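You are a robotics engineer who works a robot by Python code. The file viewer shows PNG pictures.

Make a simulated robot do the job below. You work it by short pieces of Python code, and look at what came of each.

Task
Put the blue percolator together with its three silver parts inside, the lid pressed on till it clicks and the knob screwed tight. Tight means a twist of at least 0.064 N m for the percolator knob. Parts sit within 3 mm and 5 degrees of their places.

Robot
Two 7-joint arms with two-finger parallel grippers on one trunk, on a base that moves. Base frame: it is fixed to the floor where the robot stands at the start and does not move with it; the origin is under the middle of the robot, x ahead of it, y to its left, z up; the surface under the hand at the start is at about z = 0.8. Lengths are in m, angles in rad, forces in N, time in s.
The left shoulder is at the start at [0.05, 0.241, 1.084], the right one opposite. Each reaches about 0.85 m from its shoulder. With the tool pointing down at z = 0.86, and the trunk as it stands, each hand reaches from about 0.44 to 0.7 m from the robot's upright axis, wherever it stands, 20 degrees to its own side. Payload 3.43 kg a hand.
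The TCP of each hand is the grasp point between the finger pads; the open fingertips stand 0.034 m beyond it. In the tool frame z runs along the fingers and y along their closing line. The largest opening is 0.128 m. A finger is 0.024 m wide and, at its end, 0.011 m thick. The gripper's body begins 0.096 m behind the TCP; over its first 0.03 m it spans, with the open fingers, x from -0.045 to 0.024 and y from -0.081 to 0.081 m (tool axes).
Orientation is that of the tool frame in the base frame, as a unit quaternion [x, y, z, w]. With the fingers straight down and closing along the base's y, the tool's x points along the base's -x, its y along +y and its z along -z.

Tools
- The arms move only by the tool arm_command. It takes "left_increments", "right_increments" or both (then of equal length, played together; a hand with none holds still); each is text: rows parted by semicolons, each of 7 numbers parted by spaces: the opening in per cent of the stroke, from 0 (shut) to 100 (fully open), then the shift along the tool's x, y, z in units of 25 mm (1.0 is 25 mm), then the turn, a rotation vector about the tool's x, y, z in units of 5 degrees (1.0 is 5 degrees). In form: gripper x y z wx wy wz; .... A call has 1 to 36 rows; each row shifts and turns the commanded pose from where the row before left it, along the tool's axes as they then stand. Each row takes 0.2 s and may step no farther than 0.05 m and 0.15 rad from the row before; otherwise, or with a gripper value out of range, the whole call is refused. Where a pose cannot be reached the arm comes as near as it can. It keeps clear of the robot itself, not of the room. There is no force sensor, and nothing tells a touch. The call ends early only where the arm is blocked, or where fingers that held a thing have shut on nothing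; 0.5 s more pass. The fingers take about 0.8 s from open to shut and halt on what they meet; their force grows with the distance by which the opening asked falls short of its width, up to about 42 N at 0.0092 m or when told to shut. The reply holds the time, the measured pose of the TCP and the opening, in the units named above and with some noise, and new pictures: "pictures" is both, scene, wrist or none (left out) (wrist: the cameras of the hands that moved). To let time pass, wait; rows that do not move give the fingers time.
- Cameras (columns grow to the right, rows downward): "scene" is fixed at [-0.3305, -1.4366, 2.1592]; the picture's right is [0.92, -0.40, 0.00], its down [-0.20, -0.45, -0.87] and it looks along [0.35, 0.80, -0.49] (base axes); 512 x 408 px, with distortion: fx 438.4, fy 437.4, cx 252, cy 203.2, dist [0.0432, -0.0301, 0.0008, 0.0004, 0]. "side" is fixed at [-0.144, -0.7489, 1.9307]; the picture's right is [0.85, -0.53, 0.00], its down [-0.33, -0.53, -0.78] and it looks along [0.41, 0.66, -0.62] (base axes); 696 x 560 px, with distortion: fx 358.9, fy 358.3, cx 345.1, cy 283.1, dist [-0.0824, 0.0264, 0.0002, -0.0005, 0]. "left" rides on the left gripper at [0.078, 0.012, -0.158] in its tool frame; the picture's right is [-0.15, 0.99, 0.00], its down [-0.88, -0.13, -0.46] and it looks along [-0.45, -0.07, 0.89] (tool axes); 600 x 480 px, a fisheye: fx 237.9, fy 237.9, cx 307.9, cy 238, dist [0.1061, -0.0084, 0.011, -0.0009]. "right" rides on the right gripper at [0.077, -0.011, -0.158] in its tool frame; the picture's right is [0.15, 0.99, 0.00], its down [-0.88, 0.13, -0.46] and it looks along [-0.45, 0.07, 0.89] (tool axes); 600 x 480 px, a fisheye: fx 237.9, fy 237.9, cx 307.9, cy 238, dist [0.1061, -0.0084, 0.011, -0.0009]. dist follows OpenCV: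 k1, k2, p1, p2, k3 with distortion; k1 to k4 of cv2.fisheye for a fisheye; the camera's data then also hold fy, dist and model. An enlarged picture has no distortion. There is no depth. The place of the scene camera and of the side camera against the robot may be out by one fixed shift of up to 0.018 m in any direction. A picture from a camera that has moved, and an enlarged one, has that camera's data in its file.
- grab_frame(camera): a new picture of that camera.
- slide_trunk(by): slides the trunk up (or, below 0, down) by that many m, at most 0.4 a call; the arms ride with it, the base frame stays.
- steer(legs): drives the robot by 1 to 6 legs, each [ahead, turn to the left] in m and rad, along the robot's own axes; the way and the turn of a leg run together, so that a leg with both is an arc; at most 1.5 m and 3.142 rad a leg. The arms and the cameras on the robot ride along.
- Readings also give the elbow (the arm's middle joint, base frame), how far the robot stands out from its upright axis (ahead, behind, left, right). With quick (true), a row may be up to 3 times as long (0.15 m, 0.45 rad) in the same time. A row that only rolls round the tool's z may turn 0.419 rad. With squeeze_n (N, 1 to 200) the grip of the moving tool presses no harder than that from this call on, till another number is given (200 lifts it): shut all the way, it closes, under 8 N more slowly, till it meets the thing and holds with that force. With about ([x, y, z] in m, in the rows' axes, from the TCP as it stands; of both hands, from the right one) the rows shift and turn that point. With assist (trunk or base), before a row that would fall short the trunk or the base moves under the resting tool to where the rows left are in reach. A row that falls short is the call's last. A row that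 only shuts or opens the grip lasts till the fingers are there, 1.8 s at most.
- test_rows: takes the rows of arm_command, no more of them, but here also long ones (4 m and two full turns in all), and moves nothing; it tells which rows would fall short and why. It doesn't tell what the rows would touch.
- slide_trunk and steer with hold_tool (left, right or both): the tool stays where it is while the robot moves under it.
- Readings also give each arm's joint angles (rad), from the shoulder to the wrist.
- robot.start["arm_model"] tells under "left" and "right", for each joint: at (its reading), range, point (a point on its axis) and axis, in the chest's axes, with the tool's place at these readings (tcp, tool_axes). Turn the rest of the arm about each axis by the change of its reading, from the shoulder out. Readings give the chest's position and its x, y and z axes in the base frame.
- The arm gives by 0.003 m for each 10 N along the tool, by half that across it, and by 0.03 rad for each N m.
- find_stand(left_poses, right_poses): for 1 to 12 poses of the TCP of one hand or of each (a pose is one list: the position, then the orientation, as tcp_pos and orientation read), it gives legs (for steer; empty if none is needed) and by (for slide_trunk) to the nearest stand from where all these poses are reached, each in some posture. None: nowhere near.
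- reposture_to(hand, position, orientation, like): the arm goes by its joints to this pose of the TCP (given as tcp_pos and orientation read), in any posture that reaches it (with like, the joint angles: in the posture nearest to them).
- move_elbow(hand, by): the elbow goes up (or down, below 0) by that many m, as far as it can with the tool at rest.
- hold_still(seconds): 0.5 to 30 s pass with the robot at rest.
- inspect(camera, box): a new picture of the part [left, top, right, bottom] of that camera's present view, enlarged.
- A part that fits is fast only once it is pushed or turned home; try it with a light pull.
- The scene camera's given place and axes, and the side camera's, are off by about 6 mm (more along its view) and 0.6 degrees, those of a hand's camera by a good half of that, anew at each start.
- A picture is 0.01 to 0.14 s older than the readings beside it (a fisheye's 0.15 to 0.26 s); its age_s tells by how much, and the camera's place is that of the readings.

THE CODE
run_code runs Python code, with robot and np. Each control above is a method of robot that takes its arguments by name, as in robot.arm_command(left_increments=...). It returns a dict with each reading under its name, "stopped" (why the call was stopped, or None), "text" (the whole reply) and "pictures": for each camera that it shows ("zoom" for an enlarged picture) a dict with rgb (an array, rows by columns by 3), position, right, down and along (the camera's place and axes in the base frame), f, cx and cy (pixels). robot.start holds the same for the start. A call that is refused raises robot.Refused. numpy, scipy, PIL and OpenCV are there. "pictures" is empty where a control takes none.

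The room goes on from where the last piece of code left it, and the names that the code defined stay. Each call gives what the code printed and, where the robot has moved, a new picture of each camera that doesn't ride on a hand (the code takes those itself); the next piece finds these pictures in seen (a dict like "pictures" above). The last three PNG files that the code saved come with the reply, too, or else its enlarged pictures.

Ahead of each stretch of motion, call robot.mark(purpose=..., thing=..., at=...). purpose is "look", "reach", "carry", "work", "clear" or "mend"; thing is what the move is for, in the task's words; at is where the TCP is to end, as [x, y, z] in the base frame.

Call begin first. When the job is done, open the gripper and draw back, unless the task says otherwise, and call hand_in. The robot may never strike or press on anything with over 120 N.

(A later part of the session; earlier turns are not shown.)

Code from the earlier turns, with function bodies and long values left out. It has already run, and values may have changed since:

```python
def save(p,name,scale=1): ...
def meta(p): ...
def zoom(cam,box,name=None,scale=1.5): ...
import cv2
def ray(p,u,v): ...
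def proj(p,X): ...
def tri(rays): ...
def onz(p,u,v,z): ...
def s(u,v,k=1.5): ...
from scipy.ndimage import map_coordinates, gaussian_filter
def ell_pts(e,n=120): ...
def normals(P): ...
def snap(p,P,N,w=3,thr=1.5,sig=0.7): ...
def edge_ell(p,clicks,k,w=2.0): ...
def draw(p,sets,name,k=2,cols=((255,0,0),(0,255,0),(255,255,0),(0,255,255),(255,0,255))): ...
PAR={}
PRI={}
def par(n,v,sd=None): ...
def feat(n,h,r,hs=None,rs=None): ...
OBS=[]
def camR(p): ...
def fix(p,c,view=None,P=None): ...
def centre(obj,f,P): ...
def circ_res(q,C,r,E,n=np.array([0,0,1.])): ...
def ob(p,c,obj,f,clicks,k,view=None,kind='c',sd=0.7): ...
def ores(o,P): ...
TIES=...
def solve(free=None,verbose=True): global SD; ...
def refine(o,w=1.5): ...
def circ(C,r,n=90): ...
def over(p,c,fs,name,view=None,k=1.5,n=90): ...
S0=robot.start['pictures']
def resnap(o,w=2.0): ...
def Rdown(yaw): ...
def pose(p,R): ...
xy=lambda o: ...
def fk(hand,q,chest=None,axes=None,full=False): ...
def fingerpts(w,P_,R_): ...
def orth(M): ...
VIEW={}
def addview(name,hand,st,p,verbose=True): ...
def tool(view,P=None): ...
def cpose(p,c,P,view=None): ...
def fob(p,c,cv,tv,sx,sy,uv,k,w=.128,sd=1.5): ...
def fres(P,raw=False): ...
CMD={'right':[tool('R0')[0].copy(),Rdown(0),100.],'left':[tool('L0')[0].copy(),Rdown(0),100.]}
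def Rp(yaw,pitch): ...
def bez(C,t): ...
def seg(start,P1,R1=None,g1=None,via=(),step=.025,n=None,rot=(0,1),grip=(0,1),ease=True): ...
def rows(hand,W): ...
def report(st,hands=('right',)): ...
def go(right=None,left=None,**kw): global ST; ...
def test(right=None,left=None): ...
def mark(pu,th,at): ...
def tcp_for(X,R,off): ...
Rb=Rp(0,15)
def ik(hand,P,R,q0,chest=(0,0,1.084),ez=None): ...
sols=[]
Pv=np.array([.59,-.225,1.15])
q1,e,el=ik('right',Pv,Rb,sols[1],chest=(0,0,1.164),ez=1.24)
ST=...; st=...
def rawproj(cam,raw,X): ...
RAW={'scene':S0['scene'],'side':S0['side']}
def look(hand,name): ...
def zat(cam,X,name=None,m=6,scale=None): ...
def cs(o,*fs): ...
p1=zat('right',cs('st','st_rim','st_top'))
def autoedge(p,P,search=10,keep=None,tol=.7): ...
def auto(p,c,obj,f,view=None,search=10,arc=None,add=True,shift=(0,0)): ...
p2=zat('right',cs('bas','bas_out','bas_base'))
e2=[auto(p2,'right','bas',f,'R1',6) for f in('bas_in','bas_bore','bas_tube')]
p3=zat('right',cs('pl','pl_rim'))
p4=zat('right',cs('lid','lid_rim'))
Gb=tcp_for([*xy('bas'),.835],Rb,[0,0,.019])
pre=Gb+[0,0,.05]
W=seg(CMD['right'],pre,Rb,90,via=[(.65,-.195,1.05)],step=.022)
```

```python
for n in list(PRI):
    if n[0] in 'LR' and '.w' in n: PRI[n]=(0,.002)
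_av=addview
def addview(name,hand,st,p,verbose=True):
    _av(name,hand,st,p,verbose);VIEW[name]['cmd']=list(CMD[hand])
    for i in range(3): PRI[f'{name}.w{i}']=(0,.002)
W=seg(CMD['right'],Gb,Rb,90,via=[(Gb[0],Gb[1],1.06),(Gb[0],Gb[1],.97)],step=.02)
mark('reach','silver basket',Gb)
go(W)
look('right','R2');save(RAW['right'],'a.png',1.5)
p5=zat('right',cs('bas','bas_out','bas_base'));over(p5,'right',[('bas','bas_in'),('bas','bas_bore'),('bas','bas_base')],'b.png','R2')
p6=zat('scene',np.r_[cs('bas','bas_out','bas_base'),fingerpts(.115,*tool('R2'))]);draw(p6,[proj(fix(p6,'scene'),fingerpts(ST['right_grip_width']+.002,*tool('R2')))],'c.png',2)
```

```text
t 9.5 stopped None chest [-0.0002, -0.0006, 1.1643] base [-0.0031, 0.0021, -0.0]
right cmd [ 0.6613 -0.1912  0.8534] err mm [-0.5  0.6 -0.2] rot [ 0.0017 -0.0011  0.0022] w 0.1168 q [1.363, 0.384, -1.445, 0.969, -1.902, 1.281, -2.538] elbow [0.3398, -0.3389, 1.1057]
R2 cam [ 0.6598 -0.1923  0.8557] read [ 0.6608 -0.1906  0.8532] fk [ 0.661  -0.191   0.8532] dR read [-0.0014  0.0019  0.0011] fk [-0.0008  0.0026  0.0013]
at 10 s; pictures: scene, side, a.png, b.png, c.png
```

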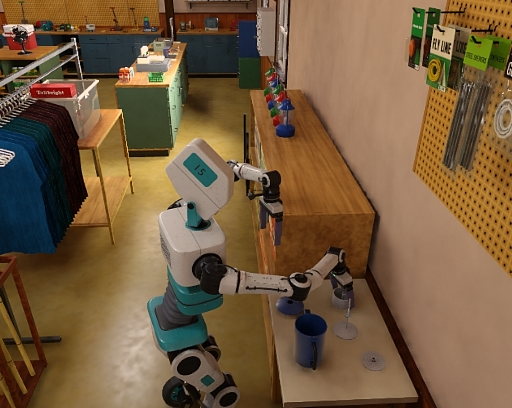

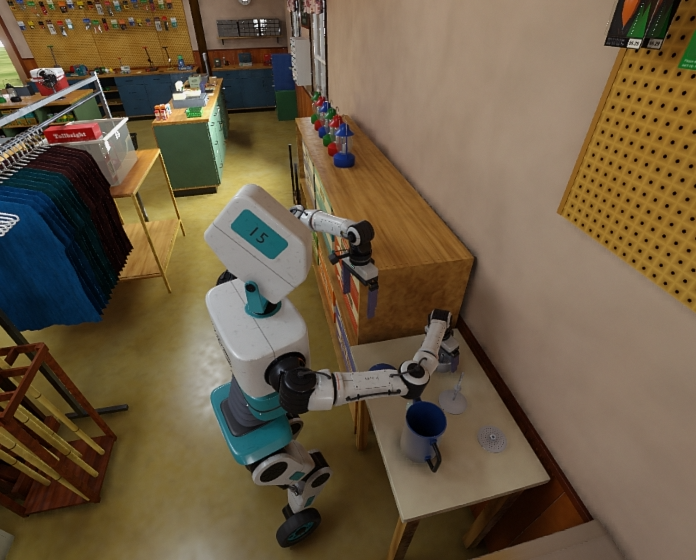

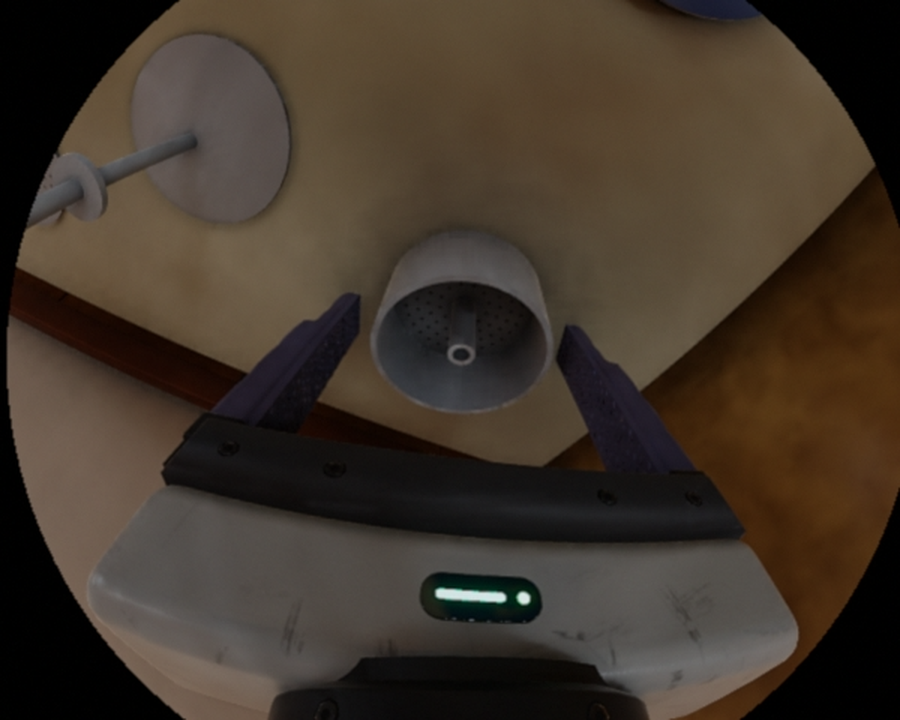

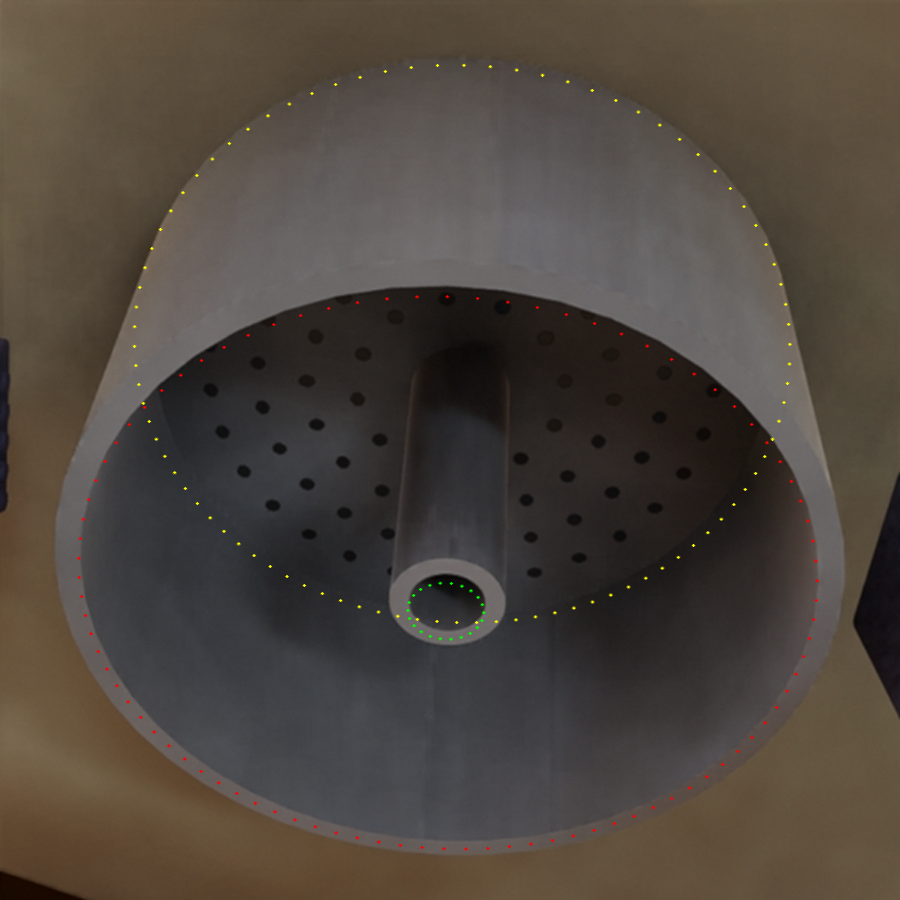

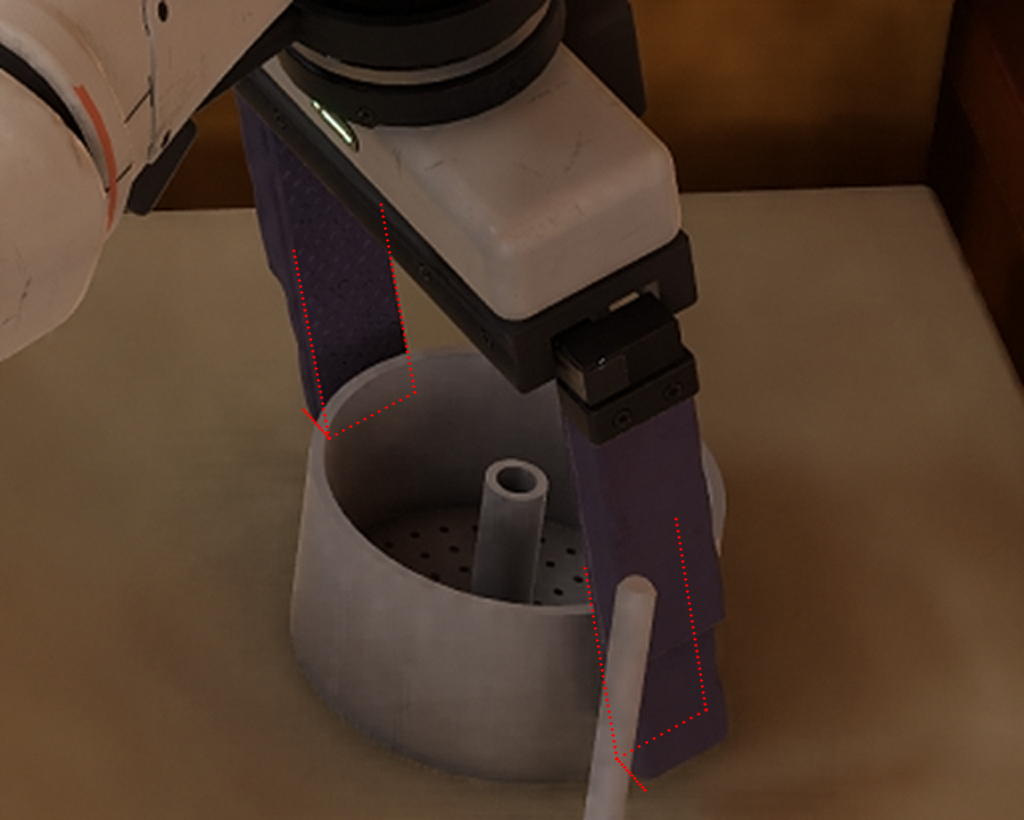

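```python
def refuse(name):
    V=VIEW[name];V['P']=(3*V['Pf']+V['Pr']+.6*V['Pc'])/4.6;V['R']=orth(V['Rf']+V['Rc']+.7*V['Rr'])
for v in ('R1','R2'): refuse(v)
_av2=addview
def addview(name,hand,st,p,verbose=True):
    _av2(name,hand,st,p,verbose);refuse(name)
for f in ('bas_in','bas_bore','bas_tube'): auto(p5,'right','bas',f,'R2',8)
p7=zat('right',cs('st','st_rim'));auto(p7,'right','st','st_rim','R2')
auto(p6,'scene','bas','bas_bore',None,3)
def show(*pre): print('; '.join(f'{n} {1e3*PAR[n]:.2f}±{1e3*SD.get(n,0):.2f}' for n in PAR if n.startswith(pre)))
solve(verbose=False);show('bas.','st.','pl.','pot.','lid.','T','R','right','st_top')
Pt,Rt=tool('R2');print('bore in tool',Rt.T@(centre('bas','bas_bore',PAR)-Pt),Pt-CMD['right'][0])
def gripto(hand,g,n=1): return [[CMD[hand][0],CMD[hand][1],g]]*n
go(gripto('right',0),squeeze_n=25)
look('right','R3')
p8=zat('right',cs('bas','bas_out','bas_base'));over(p8,'right',[('bas','bas_in'),('bas','bas_bore'),('bas','bas_base')],'b.png','R2')
p9=zat('scene',np.r_[cs('bas','bas_out','bas_base')]);over(p9,'scene',[('bas','bas_out'),('bas','bas_bore'),('bas','bas_base')],'c.png',k=2)
```

```text
right R2 bas_in n 51 shift [ 4 -6]
right R2 bas_bore n 36 shift [ 3 -7]
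right R2 bas_tube n 35 shift [ 3 -7]
right R2 st_rim n 51 shift [ 2 -2]
scene None bas_bore n 36 shift [1 0]
pot.x 367.14±0.47; pot.y -401.17±0.48; lid.x 432.29±0.44; lid.y -125.63±0.40; bas.x 666.67±0.53; bas.y -191.16±0.40; pl.x 586.55±0.59; pl.y -518.96±0.59; st.x 578.86±0.48; st.y -344.05±0.41; T 799.92±0.94; st_top.h 171.08±0.45; st_top.r 2.00±0.50; right.p0 -0.29±0.37; right.w0 -4.00±1.35; right.p1 -2.01±0.37; right.w1 -0.28±1.58; right.p2 0.12±0.65; right.w2 -5.25±1.03; R0.p0 -0.15±0.45; R0.w0 -1.95±1.47; R0.p1 -0.49±0.49; R0.w1 -0.21±1.33; R0.p2 -0.19±0.41; R0.w2 1.39±1.12; R1.p0 -0.09±0.40; R1.w0 3.38±1.42; R1.p1 0.23±0.38; R1.w1 0.58±1.35; R1.p2 -0.63±0.39; R1.w2 -1.88±1.22; R2.p0 0.51±0.44; R2.w0 -0.06±1.55; R2.p1 -0.36±0.40; R2.w1 -1.51±1.68; R2.p2 0.84±0.54; R2.w2 0.06±1.35
bore in tool [-0.00371561  0.00024277  0.00669348] [ 3.28360014e-05 -2.35458271e-04  1.01756594e-03]
t 11.1 stopped None chest [-0.0002, -0.0006, 1.1643] base [-0.0031, 0.0021, -0.0]
right cmd [ 0.6613 -0.1912  0.8534] err mm [-0.5  0.3 -0.4] rot [ 0.0017 -0.0011  0.0022] w 0.093 q [1.363, 0.384, -1.445, 0.97, -1.904, 1.281, -2.536] elbow [0.3398, -0.3389, 1.1057]
R3 cam [ 0.6598 -0.1924  0.8554] read [ 0.6608 -0.1909  0.853 ] fk [ 0.6612 -0.191   0.8533] dR read [-0.001   0.0021  0.0014] fk [-0.0013  0.0016  0.0008]
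at 11 s; pictures: scene, side, b.png, c.png
```

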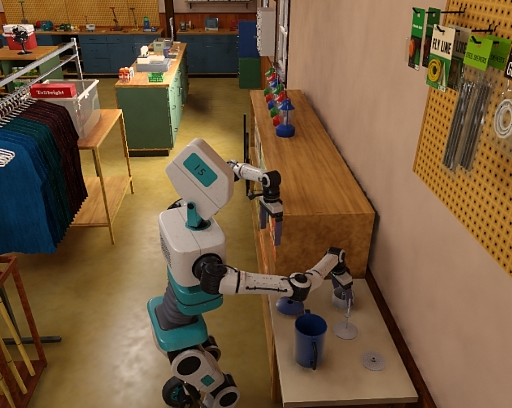

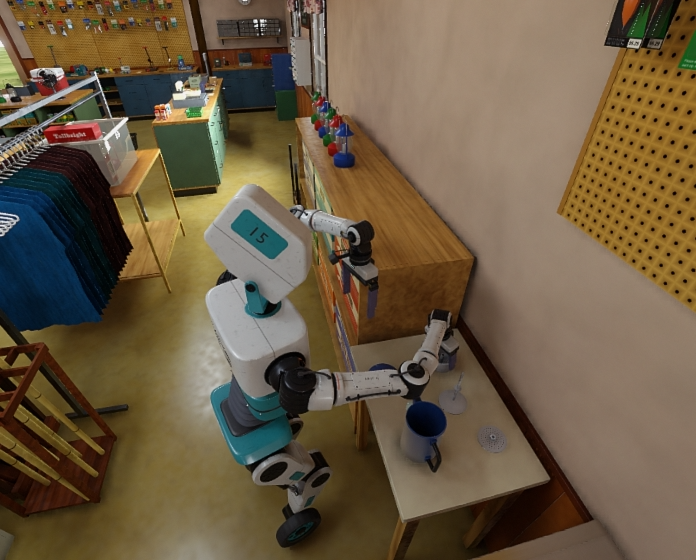

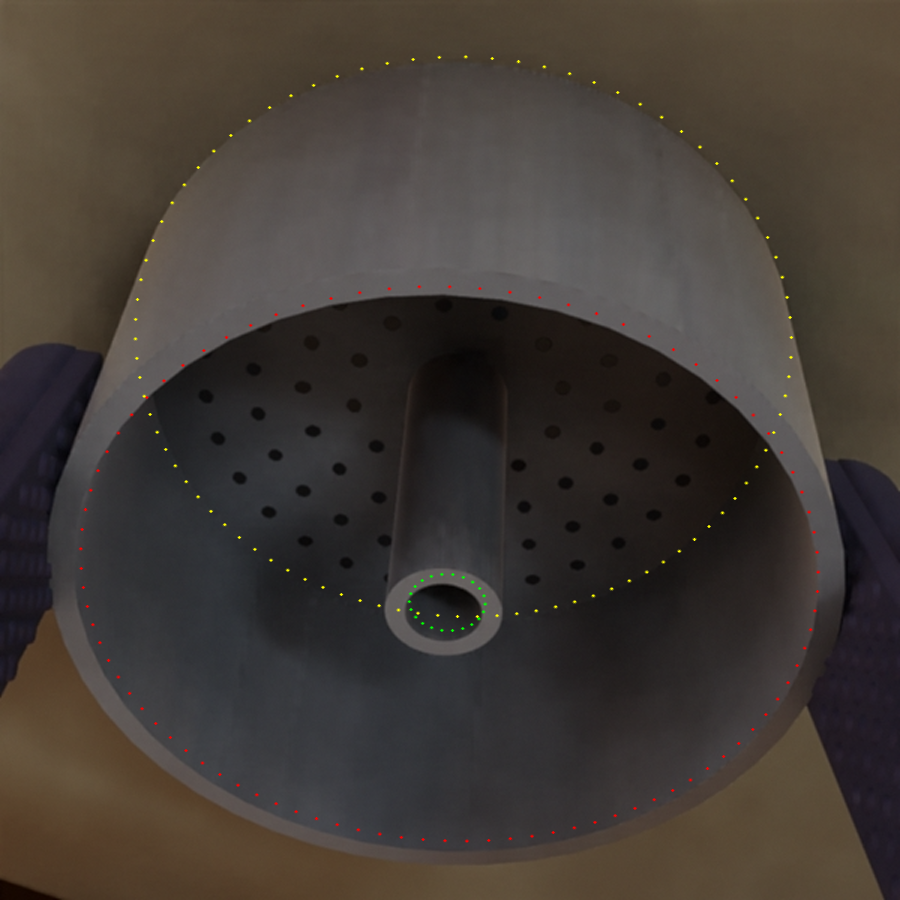

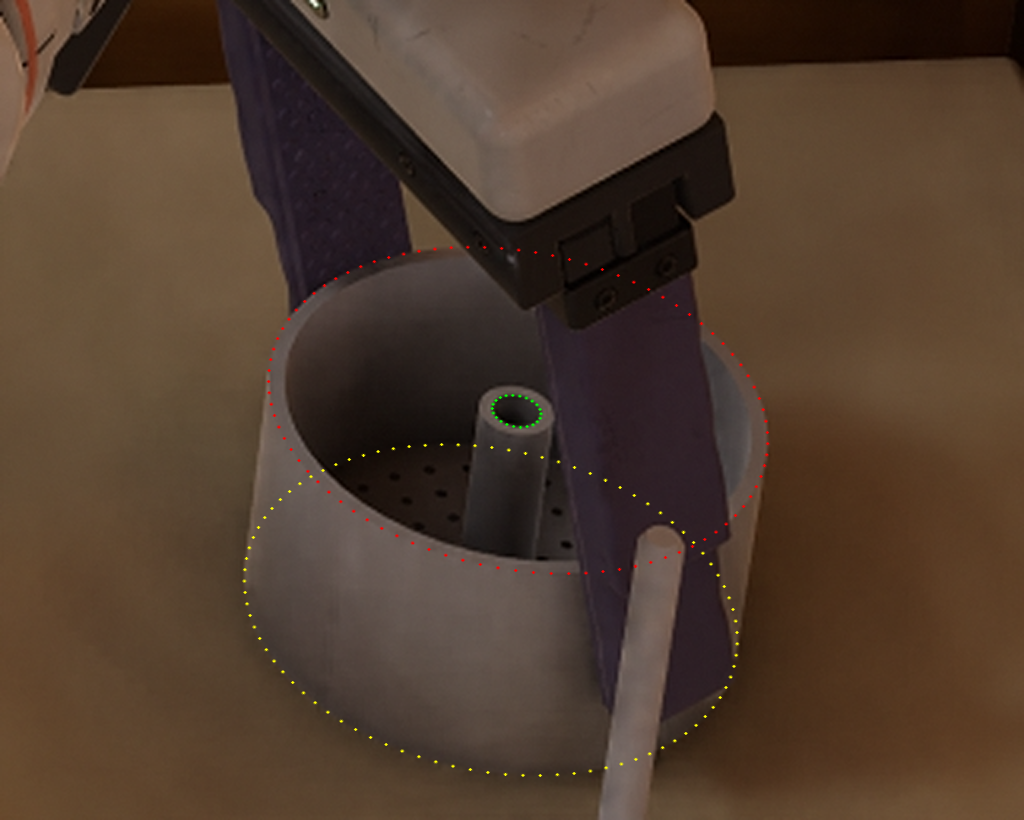

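```python
for v in ('R1','R2'):
    for i in range(3): PRI[f'{v}.p{i}']=(0,.0015);PRI[f'{v}.w{i}']=(0,.004)
par('bas3.x',PAR['bas.x']);par('bas3.y',PAR['bas.y']);TIES+= [('bas3.x','bas.x',.0003),('bas3.y','bas.y',.0005)]
for f in ('bas_in','bas_bore','bas_tube'): auto(p8,'right','bas3',f,'R3',8)
p10=zat('right',cs('st','st_rim'));auto(p10,'right','st','st_rim','R3')
auto(p9,'scene','bas3','bas_bore',None,3)
solve(verbose=False);show('bas.','bas3','st.','pl.','pot.','lid.','T','R3','right','st_top')
Pt,Rt=tool('R3');offB=Rt.T@(centre('bas3','bas_base',PAR)-Pt);axB=Rt.T@[0,0,1.];print(offB,axB,Pt-CMD['right'][0])
Rb2=Rp(-6,15)
top=centre('st','st_top',PAR)
Hv=tcp_for(top+[0,0,.012],Rb2,offB)
P0=CMD['right'][0]
W=seg(CMD['right'],Hv,Rb2,0,via=[P0+[0,0,.19],P0+[0,0,.20],Hv+[.02,.04,.03]],step=.017);W+=[W[-1]]*2
for w in W[::2]:
    b=w[0]+w[1].apply(offB);print(round(np.linalg.norm(b[:2]-top[:2]),3),round(b[2]-top[2],3),end=' | ')
test(W)
```

```text
right R3 bas_in n 65 shift [-1  1]
right R3 bas_bore n 36 shift [-1  2]
right R3 bas_tube n 36 shift [-1  2]
right R3 st_rim n 50 shift [-3 -2]
scene None bas_bore n 36 shift [0 0]
pot.x 367.14±0.48; pot.y -400.85±0.47; lid.x 432.36±0.44; lid.y -125.87±0.39; bas.x 666.18±0.53; bas.y -191.40±0.42; pl.x 586.04±0.60; pl.y -518.46±0.59; st.x 578.47±0.49; st.y -343.92±0.43; T 801.01±0.88; st_top.h 170.61±0.43; st_top.r 2.00±0.50; right.p0 -0.10±0.36; right.w0 -4.24±1.51; right.p1 -2.05±0.40; right.w1 -1.10±1.55; right.p2 0.37±0.65; right.w2 -5.71±1.03; R3.p0 0.16±0.45; R3.w0 0.01±1.48; R3.p1 0.04±0.42; R3.w1 -0.46±1.68; R3.p2 -0.23±0.47; R3.w2 -0.08±1.44; bas3.x 666.25±0.54; bas3.y -191.22±0.42
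[ 0.00865872 -0.00021045  0.05183991] [-0.26120634  0.00196901 -0.96528098] [-2.33729496e-04  7.05772537e-05 -5.17088053e-05]
0.176 -0.165 | 0.176 -0.143 | 0.176 -0.11 | 0.174 -0.07 | 0.166 -0.026 | 0.14 0.012 | 0.098 0.027 | 0.058 0.028 | 0.026 0.023 | 0.005 0.015 | 0.0 0.012 | every row is in reach
at 11 s; pictures: scene, side, 062_zoom.png
```

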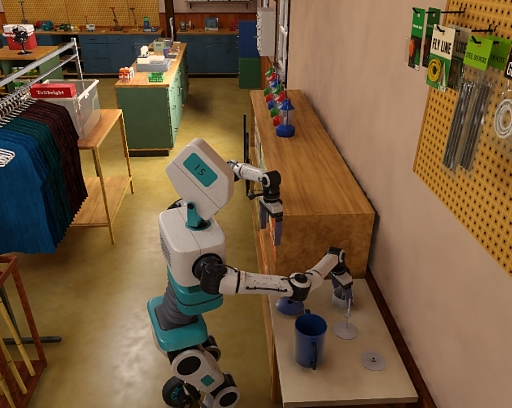

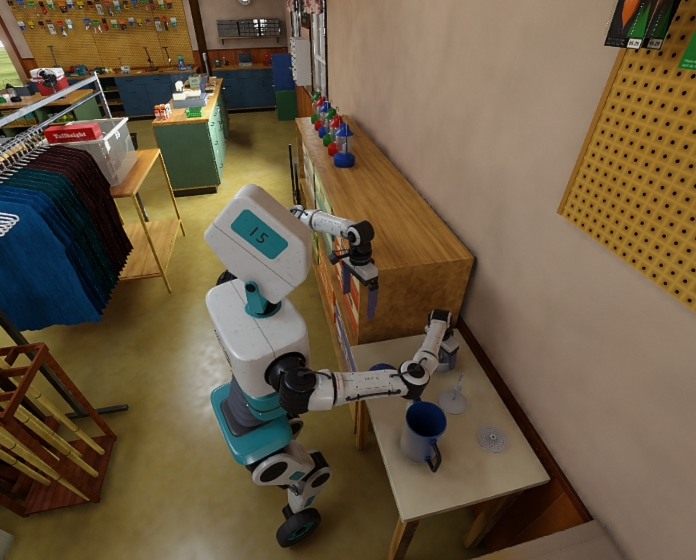

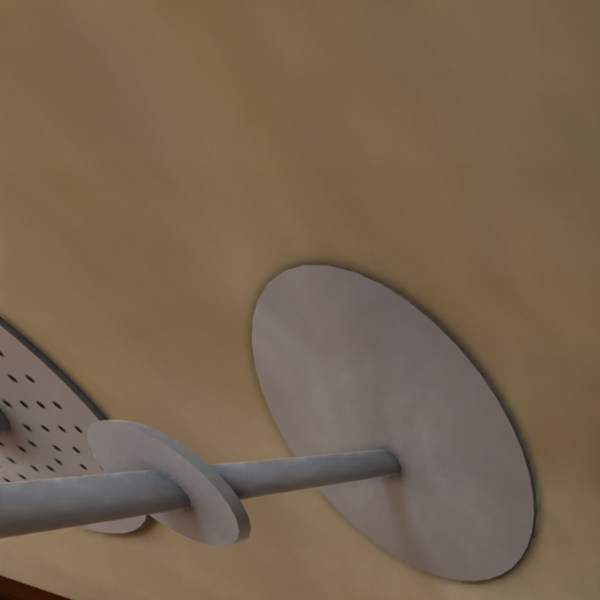

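```python
mark('carry','silver basket',tcp_for(centre('st','st_col',PAR),Rb2,offB))
go(W)
look('right','R4')
def held(name,view,off):
    Pt,Rt=tool(view);X=Pt+Rt@off
    for a,v in zip('xyz',X): par(f'{name}.{a}',v,.005)
held('bas4','R4',offB)
p11=zat('right',np.r_[cs('bas4','bas_out','bas_base'),cs('st','st_rim')]);over(p11,'right',[('bas4','bas_in'),('bas4','bas_bore'),('bas4','bas_base'),('st','st_rim'),('st','st_col')],'a.png','R4')
p12=zat('scene',np.r_[cs('bas4','bas_out','bas_base'),cs('st','st_rim')],m=2);over(p12,'scene',[('bas4','bas_out'),('bas4','bas_bore'),('bas4','bas_base'),('st','st_rim'),('st','st_col')],'b.png',k=2)
p13=zat('side',np.r_[cs('bas4','bas_out','bas_base'),cs('st','st_rim')],m=2);over(p13,'side',[('bas4','bas_out'),('bas4','bas_bore'),('bas4','bas_base'),('st','st_rim'),('st','st_col')],'c.png')
```

```text
t 15.6 stopped None chest [-0.0002, -0.0006, 1.1643] base [-0.0031, 0.0021, -0.0]
right cmd [ 0.5735 -0.3432  1.0359] err mm [1.  0.6 0.4] rot [ 0.0028 -0.0015  0.0062] w 0.093 q [1.618, 0.901, -1.323, 1.454, -1.733, 1.646, -2.515] elbow [0.2561, -0.4735, 1.1781]
R4 cam [ 0.5717 -0.3419  1.0373] read [ 0.5745 -0.3426  1.0363] fk [ 0.573  -0.3431  1.0356] dR read [-0.0006  0.0005  0.002 ] fk [-0.0027  0.0014  0.0015]
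at 16 s; pictures: scene, side, a.png, b.png, c.png
```

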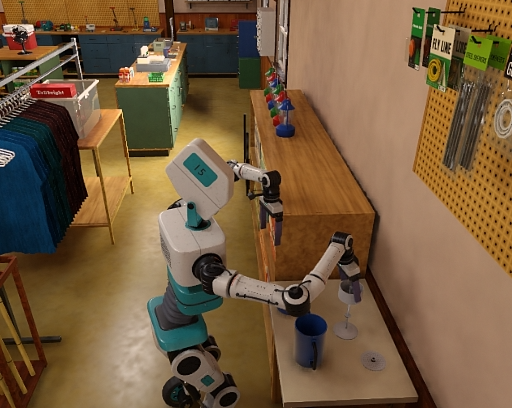

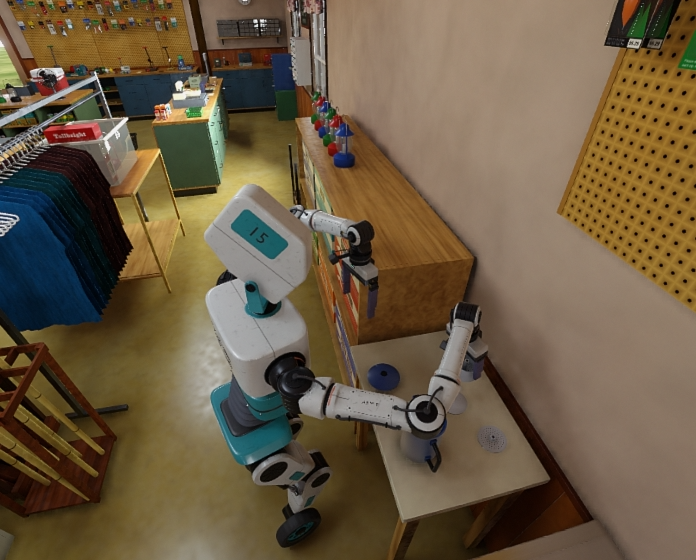

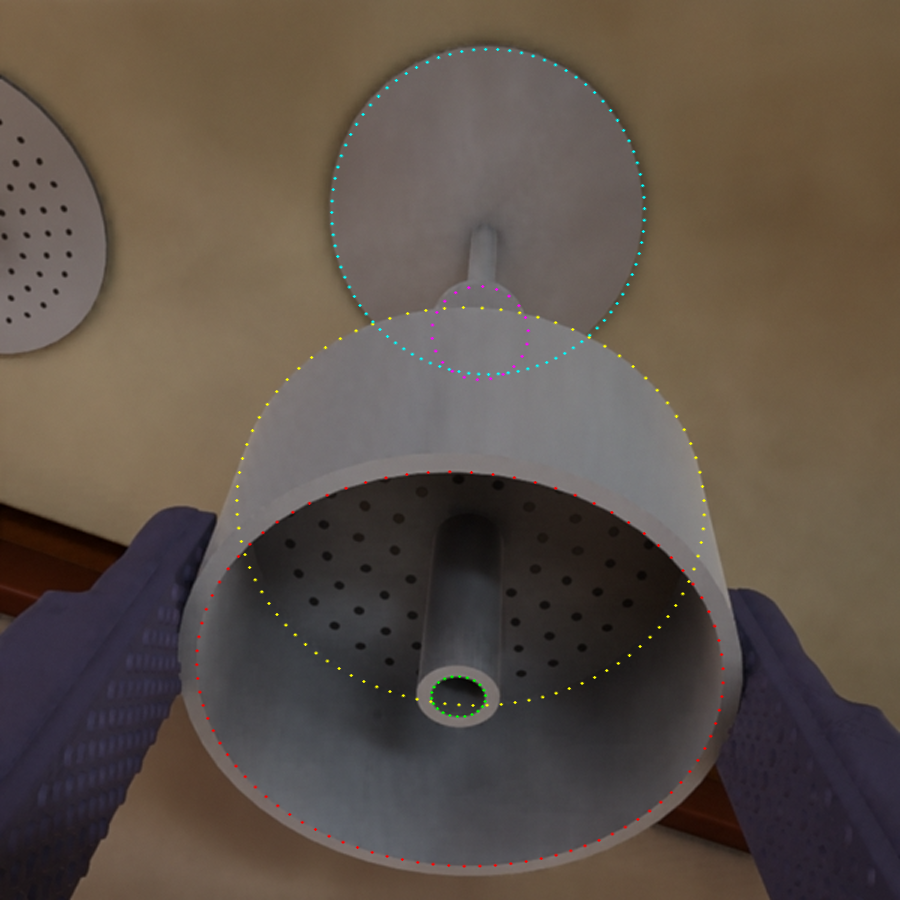

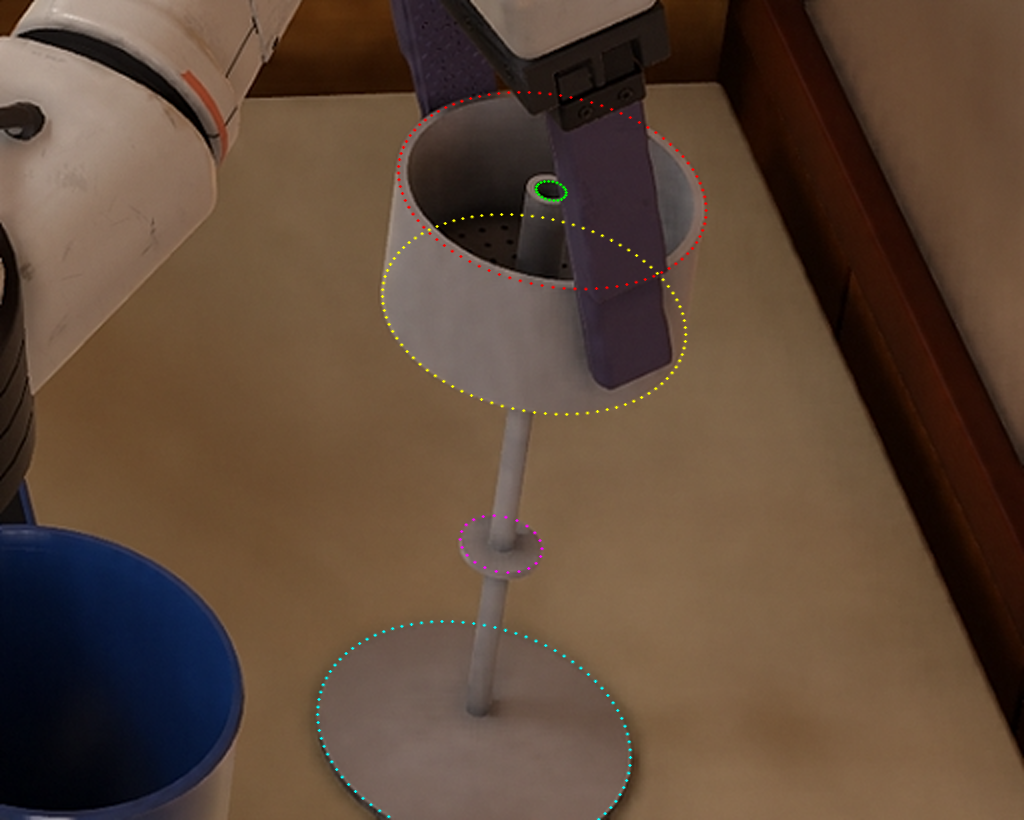

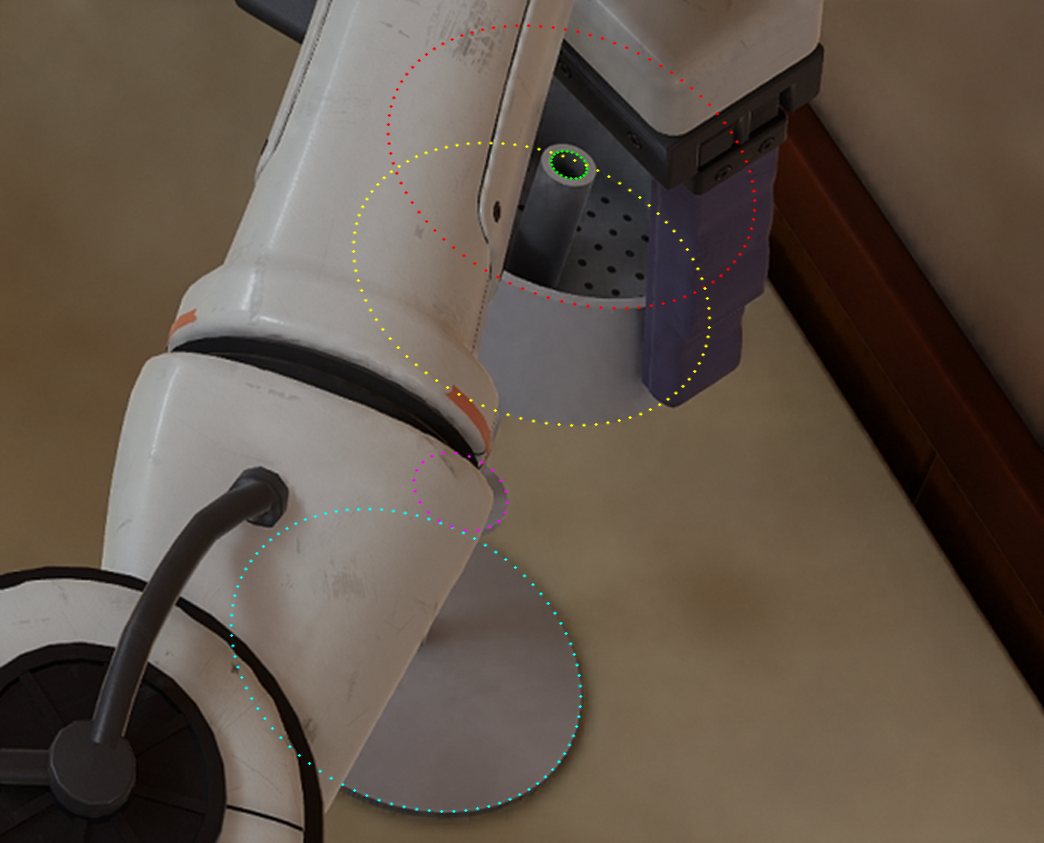

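```python
for f in ('bas_in','bas_bore','bas_tube'): auto(p11,'right','bas4',f,'R4',3)
auto(p11,'right','st','st_rim','R4',4)
auto(p12,'scene','bas4','bas_bore',None,2);auto(p13,'side','bas4','bas_bore',None,2)
p14=zat('right',cs('pl','pl_rim'));auto(p14,'right','pl','pl_bore','R4');auto(p14,'right','pl','pl_rim','R4')
solve(verbose=False);show('bas4','st.','pl.','T','R4','right','st_top')
print('offset',(centre('bas4','bas_base',PAR)-centre('st','st_top',PAR))*1e3,'axis',tool('R4')[1]@axB)
```

```text
right R4 bas_in n 68 shift [0 0]
right R4 bas_bore n 36 shift [0 0]
right R4 bas_tube n 36 shift [0 0]
right R4 st_rim n 56 shift [-1 -2]
scene None bas_bore n 30 shift [-1 -1]
side None bas_bore n 36 shift [0 0]
right R4 pl_bore n 36 shift [-2 -4]
right R4 pl_rim n 69 shift [-2 -4]
pl.x 586.22±0.54; pl.y -518.65±0.51; st.x 578.61±0.44; st.y -344.04±0.36; T 800.38±0.84; st_top.h 170.94±0.41; st_top.r 2.00±0.50; right.p0 -0.18±0.32; right.w0 -5.07±1.40; right.p1 -2.23±0.38; right.w1 -0.73±1.40; right.p2 0.53±0.63; right.w2 -5.59±0.98; R4.p0 -0.21±0.38; R4.w0 0.71±1.34; R4.p1 0.13±0.38; R4.w1 -2.93±1.55; R4.p2 0.23±0.39; R4.w2 0.52±1.28; bas4.x 578.20±0.51; bas4.y -343.38±0.39; bas4.z 983.68±0.79
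offset [-0.41460547  0.66110649 12.35089202] axis [-0.00155181 -0.00121397  0.99999806]
at 16 s; pictures: 071_zoom.png
```

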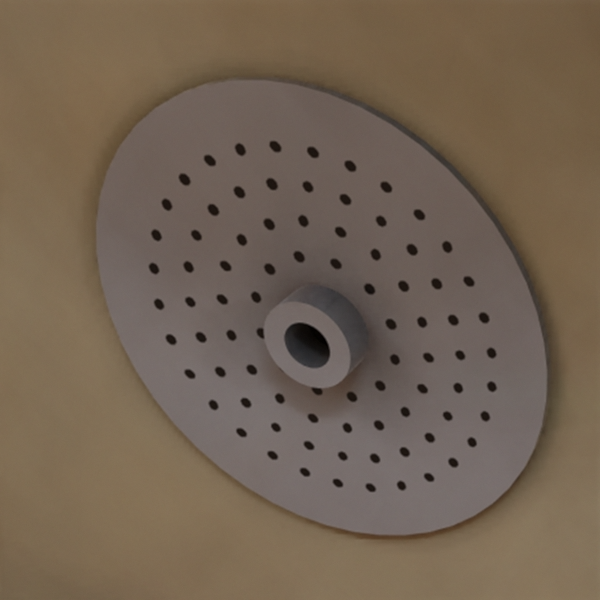

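```python
d=centre('st','st_top',PAR)-centre('bas4','bas_base',PAR)
P0=CMD['right'][0];Ptop=P0+d
W=[[np.r_[Ptop[:2],Ptop[2]+z],Rb2,0] for z in (.008,.004,.001,-.002,-.005,-.007,-.007)]
go(W);look('right','R5');held('bas5','R5',offB)
p11=zat('right',np.r_[cs('bas5','bas_out','bas_base'),cs('st','st_rim')]);over(p11,'right',[('bas5','bas_in'),('bas5','bas_bore'),('bas5','bas_base'),('st','st_rim'),('st','st_col')],'a.png','R5')
p12=zat('scene',np.r_[cs('bas5','bas_out','bas_base'),cs('st','st_rim')],m=2);over(p12,'scene',[('bas5','bas_out'),('bas5','bas_bore'),('bas5','bas_base'),('st','st_rim'),('st','st_col')],'b.png',k=2)
print('offset',(centre('bas5','bas_base',PAR)-centre('st','st_top',PAR))*1e3)
```

```text
t 17.1 stopped None chest [-0.0001, -0.0006, 1.1643] base [-0.0031, 0.0021, -0.0]
right cmd [ 0.5739 -0.3438  1.0166] err mm [1.7 0.1 0.5] rot [ 0.0028 -0.0015  0.0062] w 0.093 q [1.583, 0.911, -1.332, 1.468, -1.747, 1.607, -2.51] elbow [0.2538, -0.4736, 1.1707]
R5 cam [ 0.5733 -0.3443  1.0182] read [ 0.5756 -0.3437  1.0171] fk [ 0.574  -0.3435  1.0168] dR read [0.0006 0.0012 0.002 ] fk [-0.0011  0.0013  0.0022]
offset [ 0.73303246 -0.20082639 -6.56345308]
at 17 s; pictures: scene, side, a.png, b.png
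```

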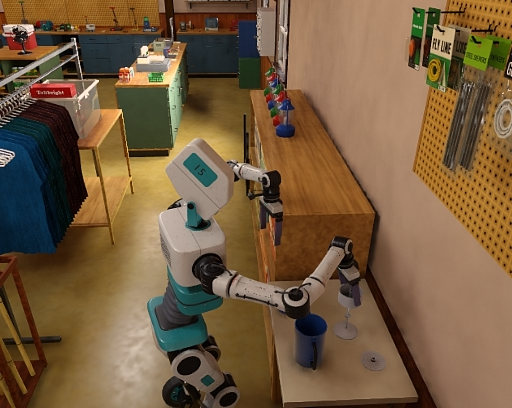

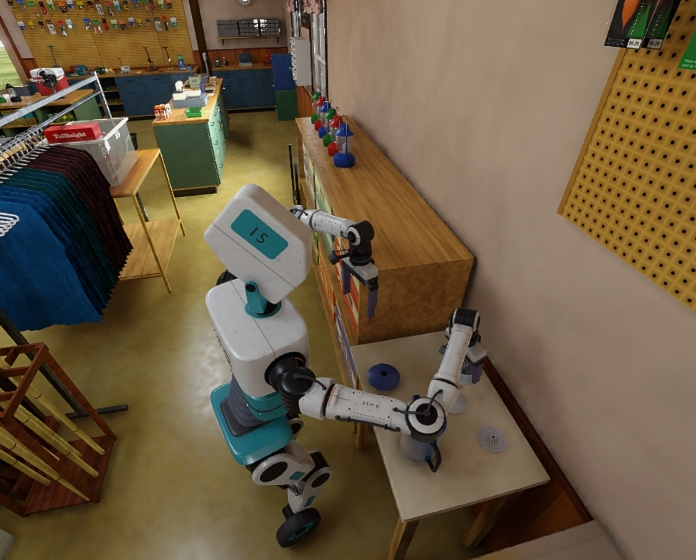

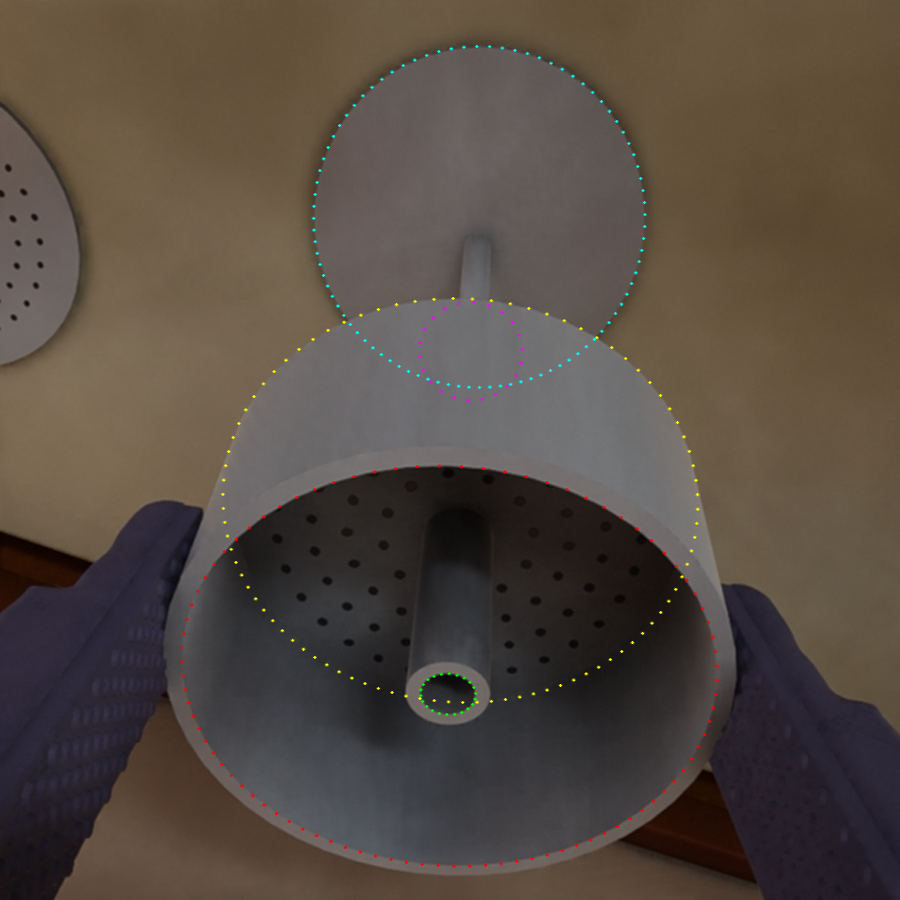

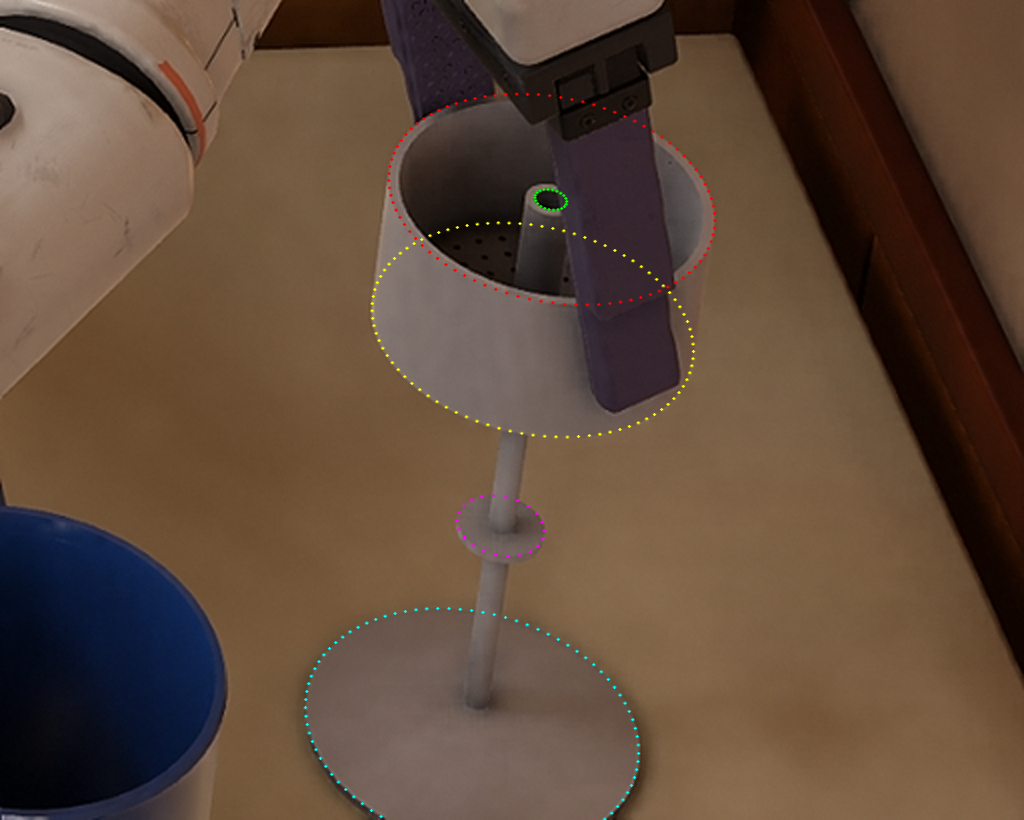

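```python
Pend=Ptop+[-.0001,0,-(PAR['st_top.h']-PAR['st_col.h'])-.0003]
W=seg(CMD['right'],Pend,step=.008);W+=[W[-1]]
go(W);look('right','R6');held('bas6','R6',offB)
p11=zat('right',np.r_[cs('bas6','bas_out','bas_base'),cs('st','st_rim')]);over(p11,'right',[('bas6','bas_in'),('bas6','bas_bore'),('bas6','bas_base'),('st','st_rim'),('st','st_top')],'a.png','R6')
p12=zat('scene',np.r_[cs('bas6','bas_out','bas_base'),cs('st','st_rim','st_top')],m=4);over(p12,'scene',[('bas6','bas_out'),('bas6','bas_bore'),('bas6','bas_base'),('st','st_rim'),('st','st_top')],'b.png',k=2)
print('offset',(centre('bas6','bas_base',PAR)-centre('st','st_col',PAR))*1e3)
```

```text
t 19.5 stopped None chest [-0.0005, -0.0005, 1.1644] base [-0.0031, 0.0021, -0.0]
right cmd [ 0.5738 -0.3438  0.9382] err mm [-0.6 -1.   1.1] rot [ 0.0028 -0.0015  0.0062] w 0.093 q [1.442, 0.934, -1.374, 1.503, -1.815, 1.449, -2.482] elbow [0.2483, -0.4797, 1.1423]
R6 cam [ 0.5729 -0.3431  0.9394] read [ 0.5732 -0.3448  0.9393] fk [ 0.5743 -0.3435  0.9392] dR read [ 0.0019  0.0014 -0.0006] fk [-0.0014  0.0007 -0.0011]
offset [ 0.40253603 -0.36377837  0.73871824]
at 20 s; pictures: scene, side, a.png, b.png
```

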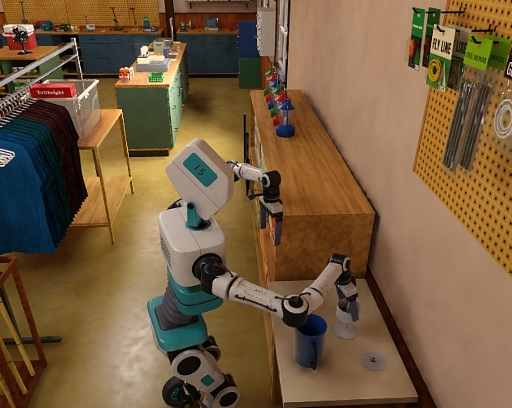

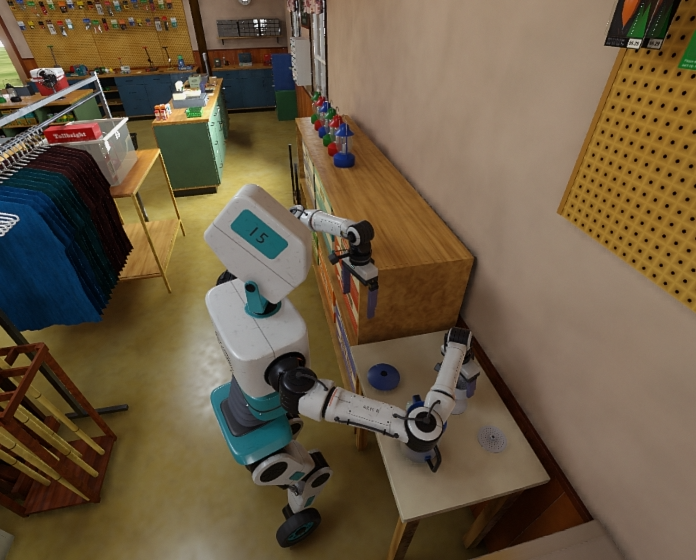

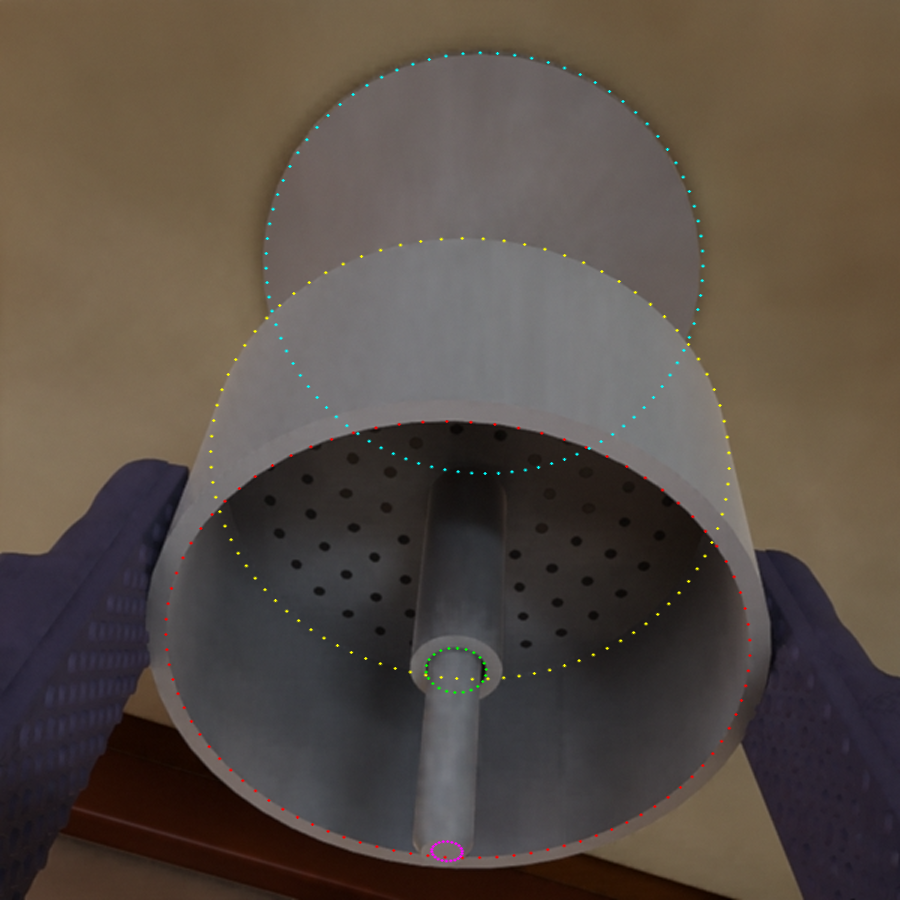

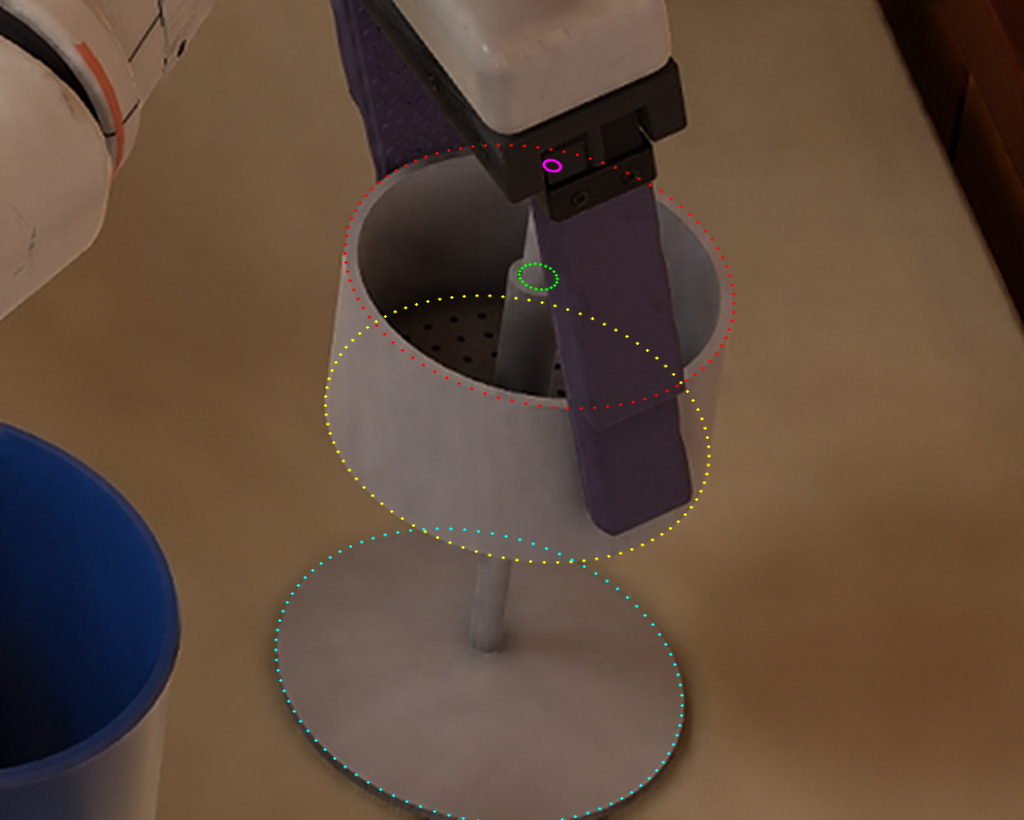

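```python
Rq=Rp(-25,7);Gp=tcp_for([*xy('pl'),.8056],Rq,[0.0005,0,.034])
P0=CMD['right'][0]
W1=[[P0,Rb2,86]]+[[P0+[0,0,z],Rb2,86] for z in (.006,.02,.04,.062,.082)]
W2=seg(W1[-1],Gp+[0,0,.012],Rq,28,via=[P0+[0,-.005,.15],(Gp[0],Gp[1],1.09),(Gp[0],Gp[1],.98)],step=.02,grip=(.08,.6),rot=(.05,.8),ease=False)
W2+=[[Gp+[0,0,z],Rq,28] for z in (.005,.001,0,0)]
for w in W1+W2:
    hw=.128*w[2]/200+.008;t_=w[0]+w[1].apply([0,hw,.034]);print(round(np.linalg.norm(t_[:2]-top[:2]),3),round(t_[2]-top[2],3),end=' | ')
test(W1+W2)
```

```text
0.063 -0.066 | 0.063 -0.06 | 0.063 -0.046 | 0.063 -0.026 | 0.063 -0.004 | 0.063 0.016 | 0.056 0.034 | 0.041 0.047 | 0.022 0.055 | 0.017 0.058 | 0.035 0.057 | 0.056 0.052 | 0.077 0.043 | 0.096 0.031 | 0.113 0.016 | 0.127 -0.001 | 0.138 -0.019 | 0.143 -0.037 | 0.147 -0.057 | 0.15 -0.076 | 0.152 -0.095 | 0.152 -0.115 | 0.153 -0.134 | 0.153 -0.154 | 0.153 -0.161 | 0.153 -0.165 | 0.153 -0.166 | 0.153 -0.166 | every row is in reach
at 20 s; pictures: scene, side
```

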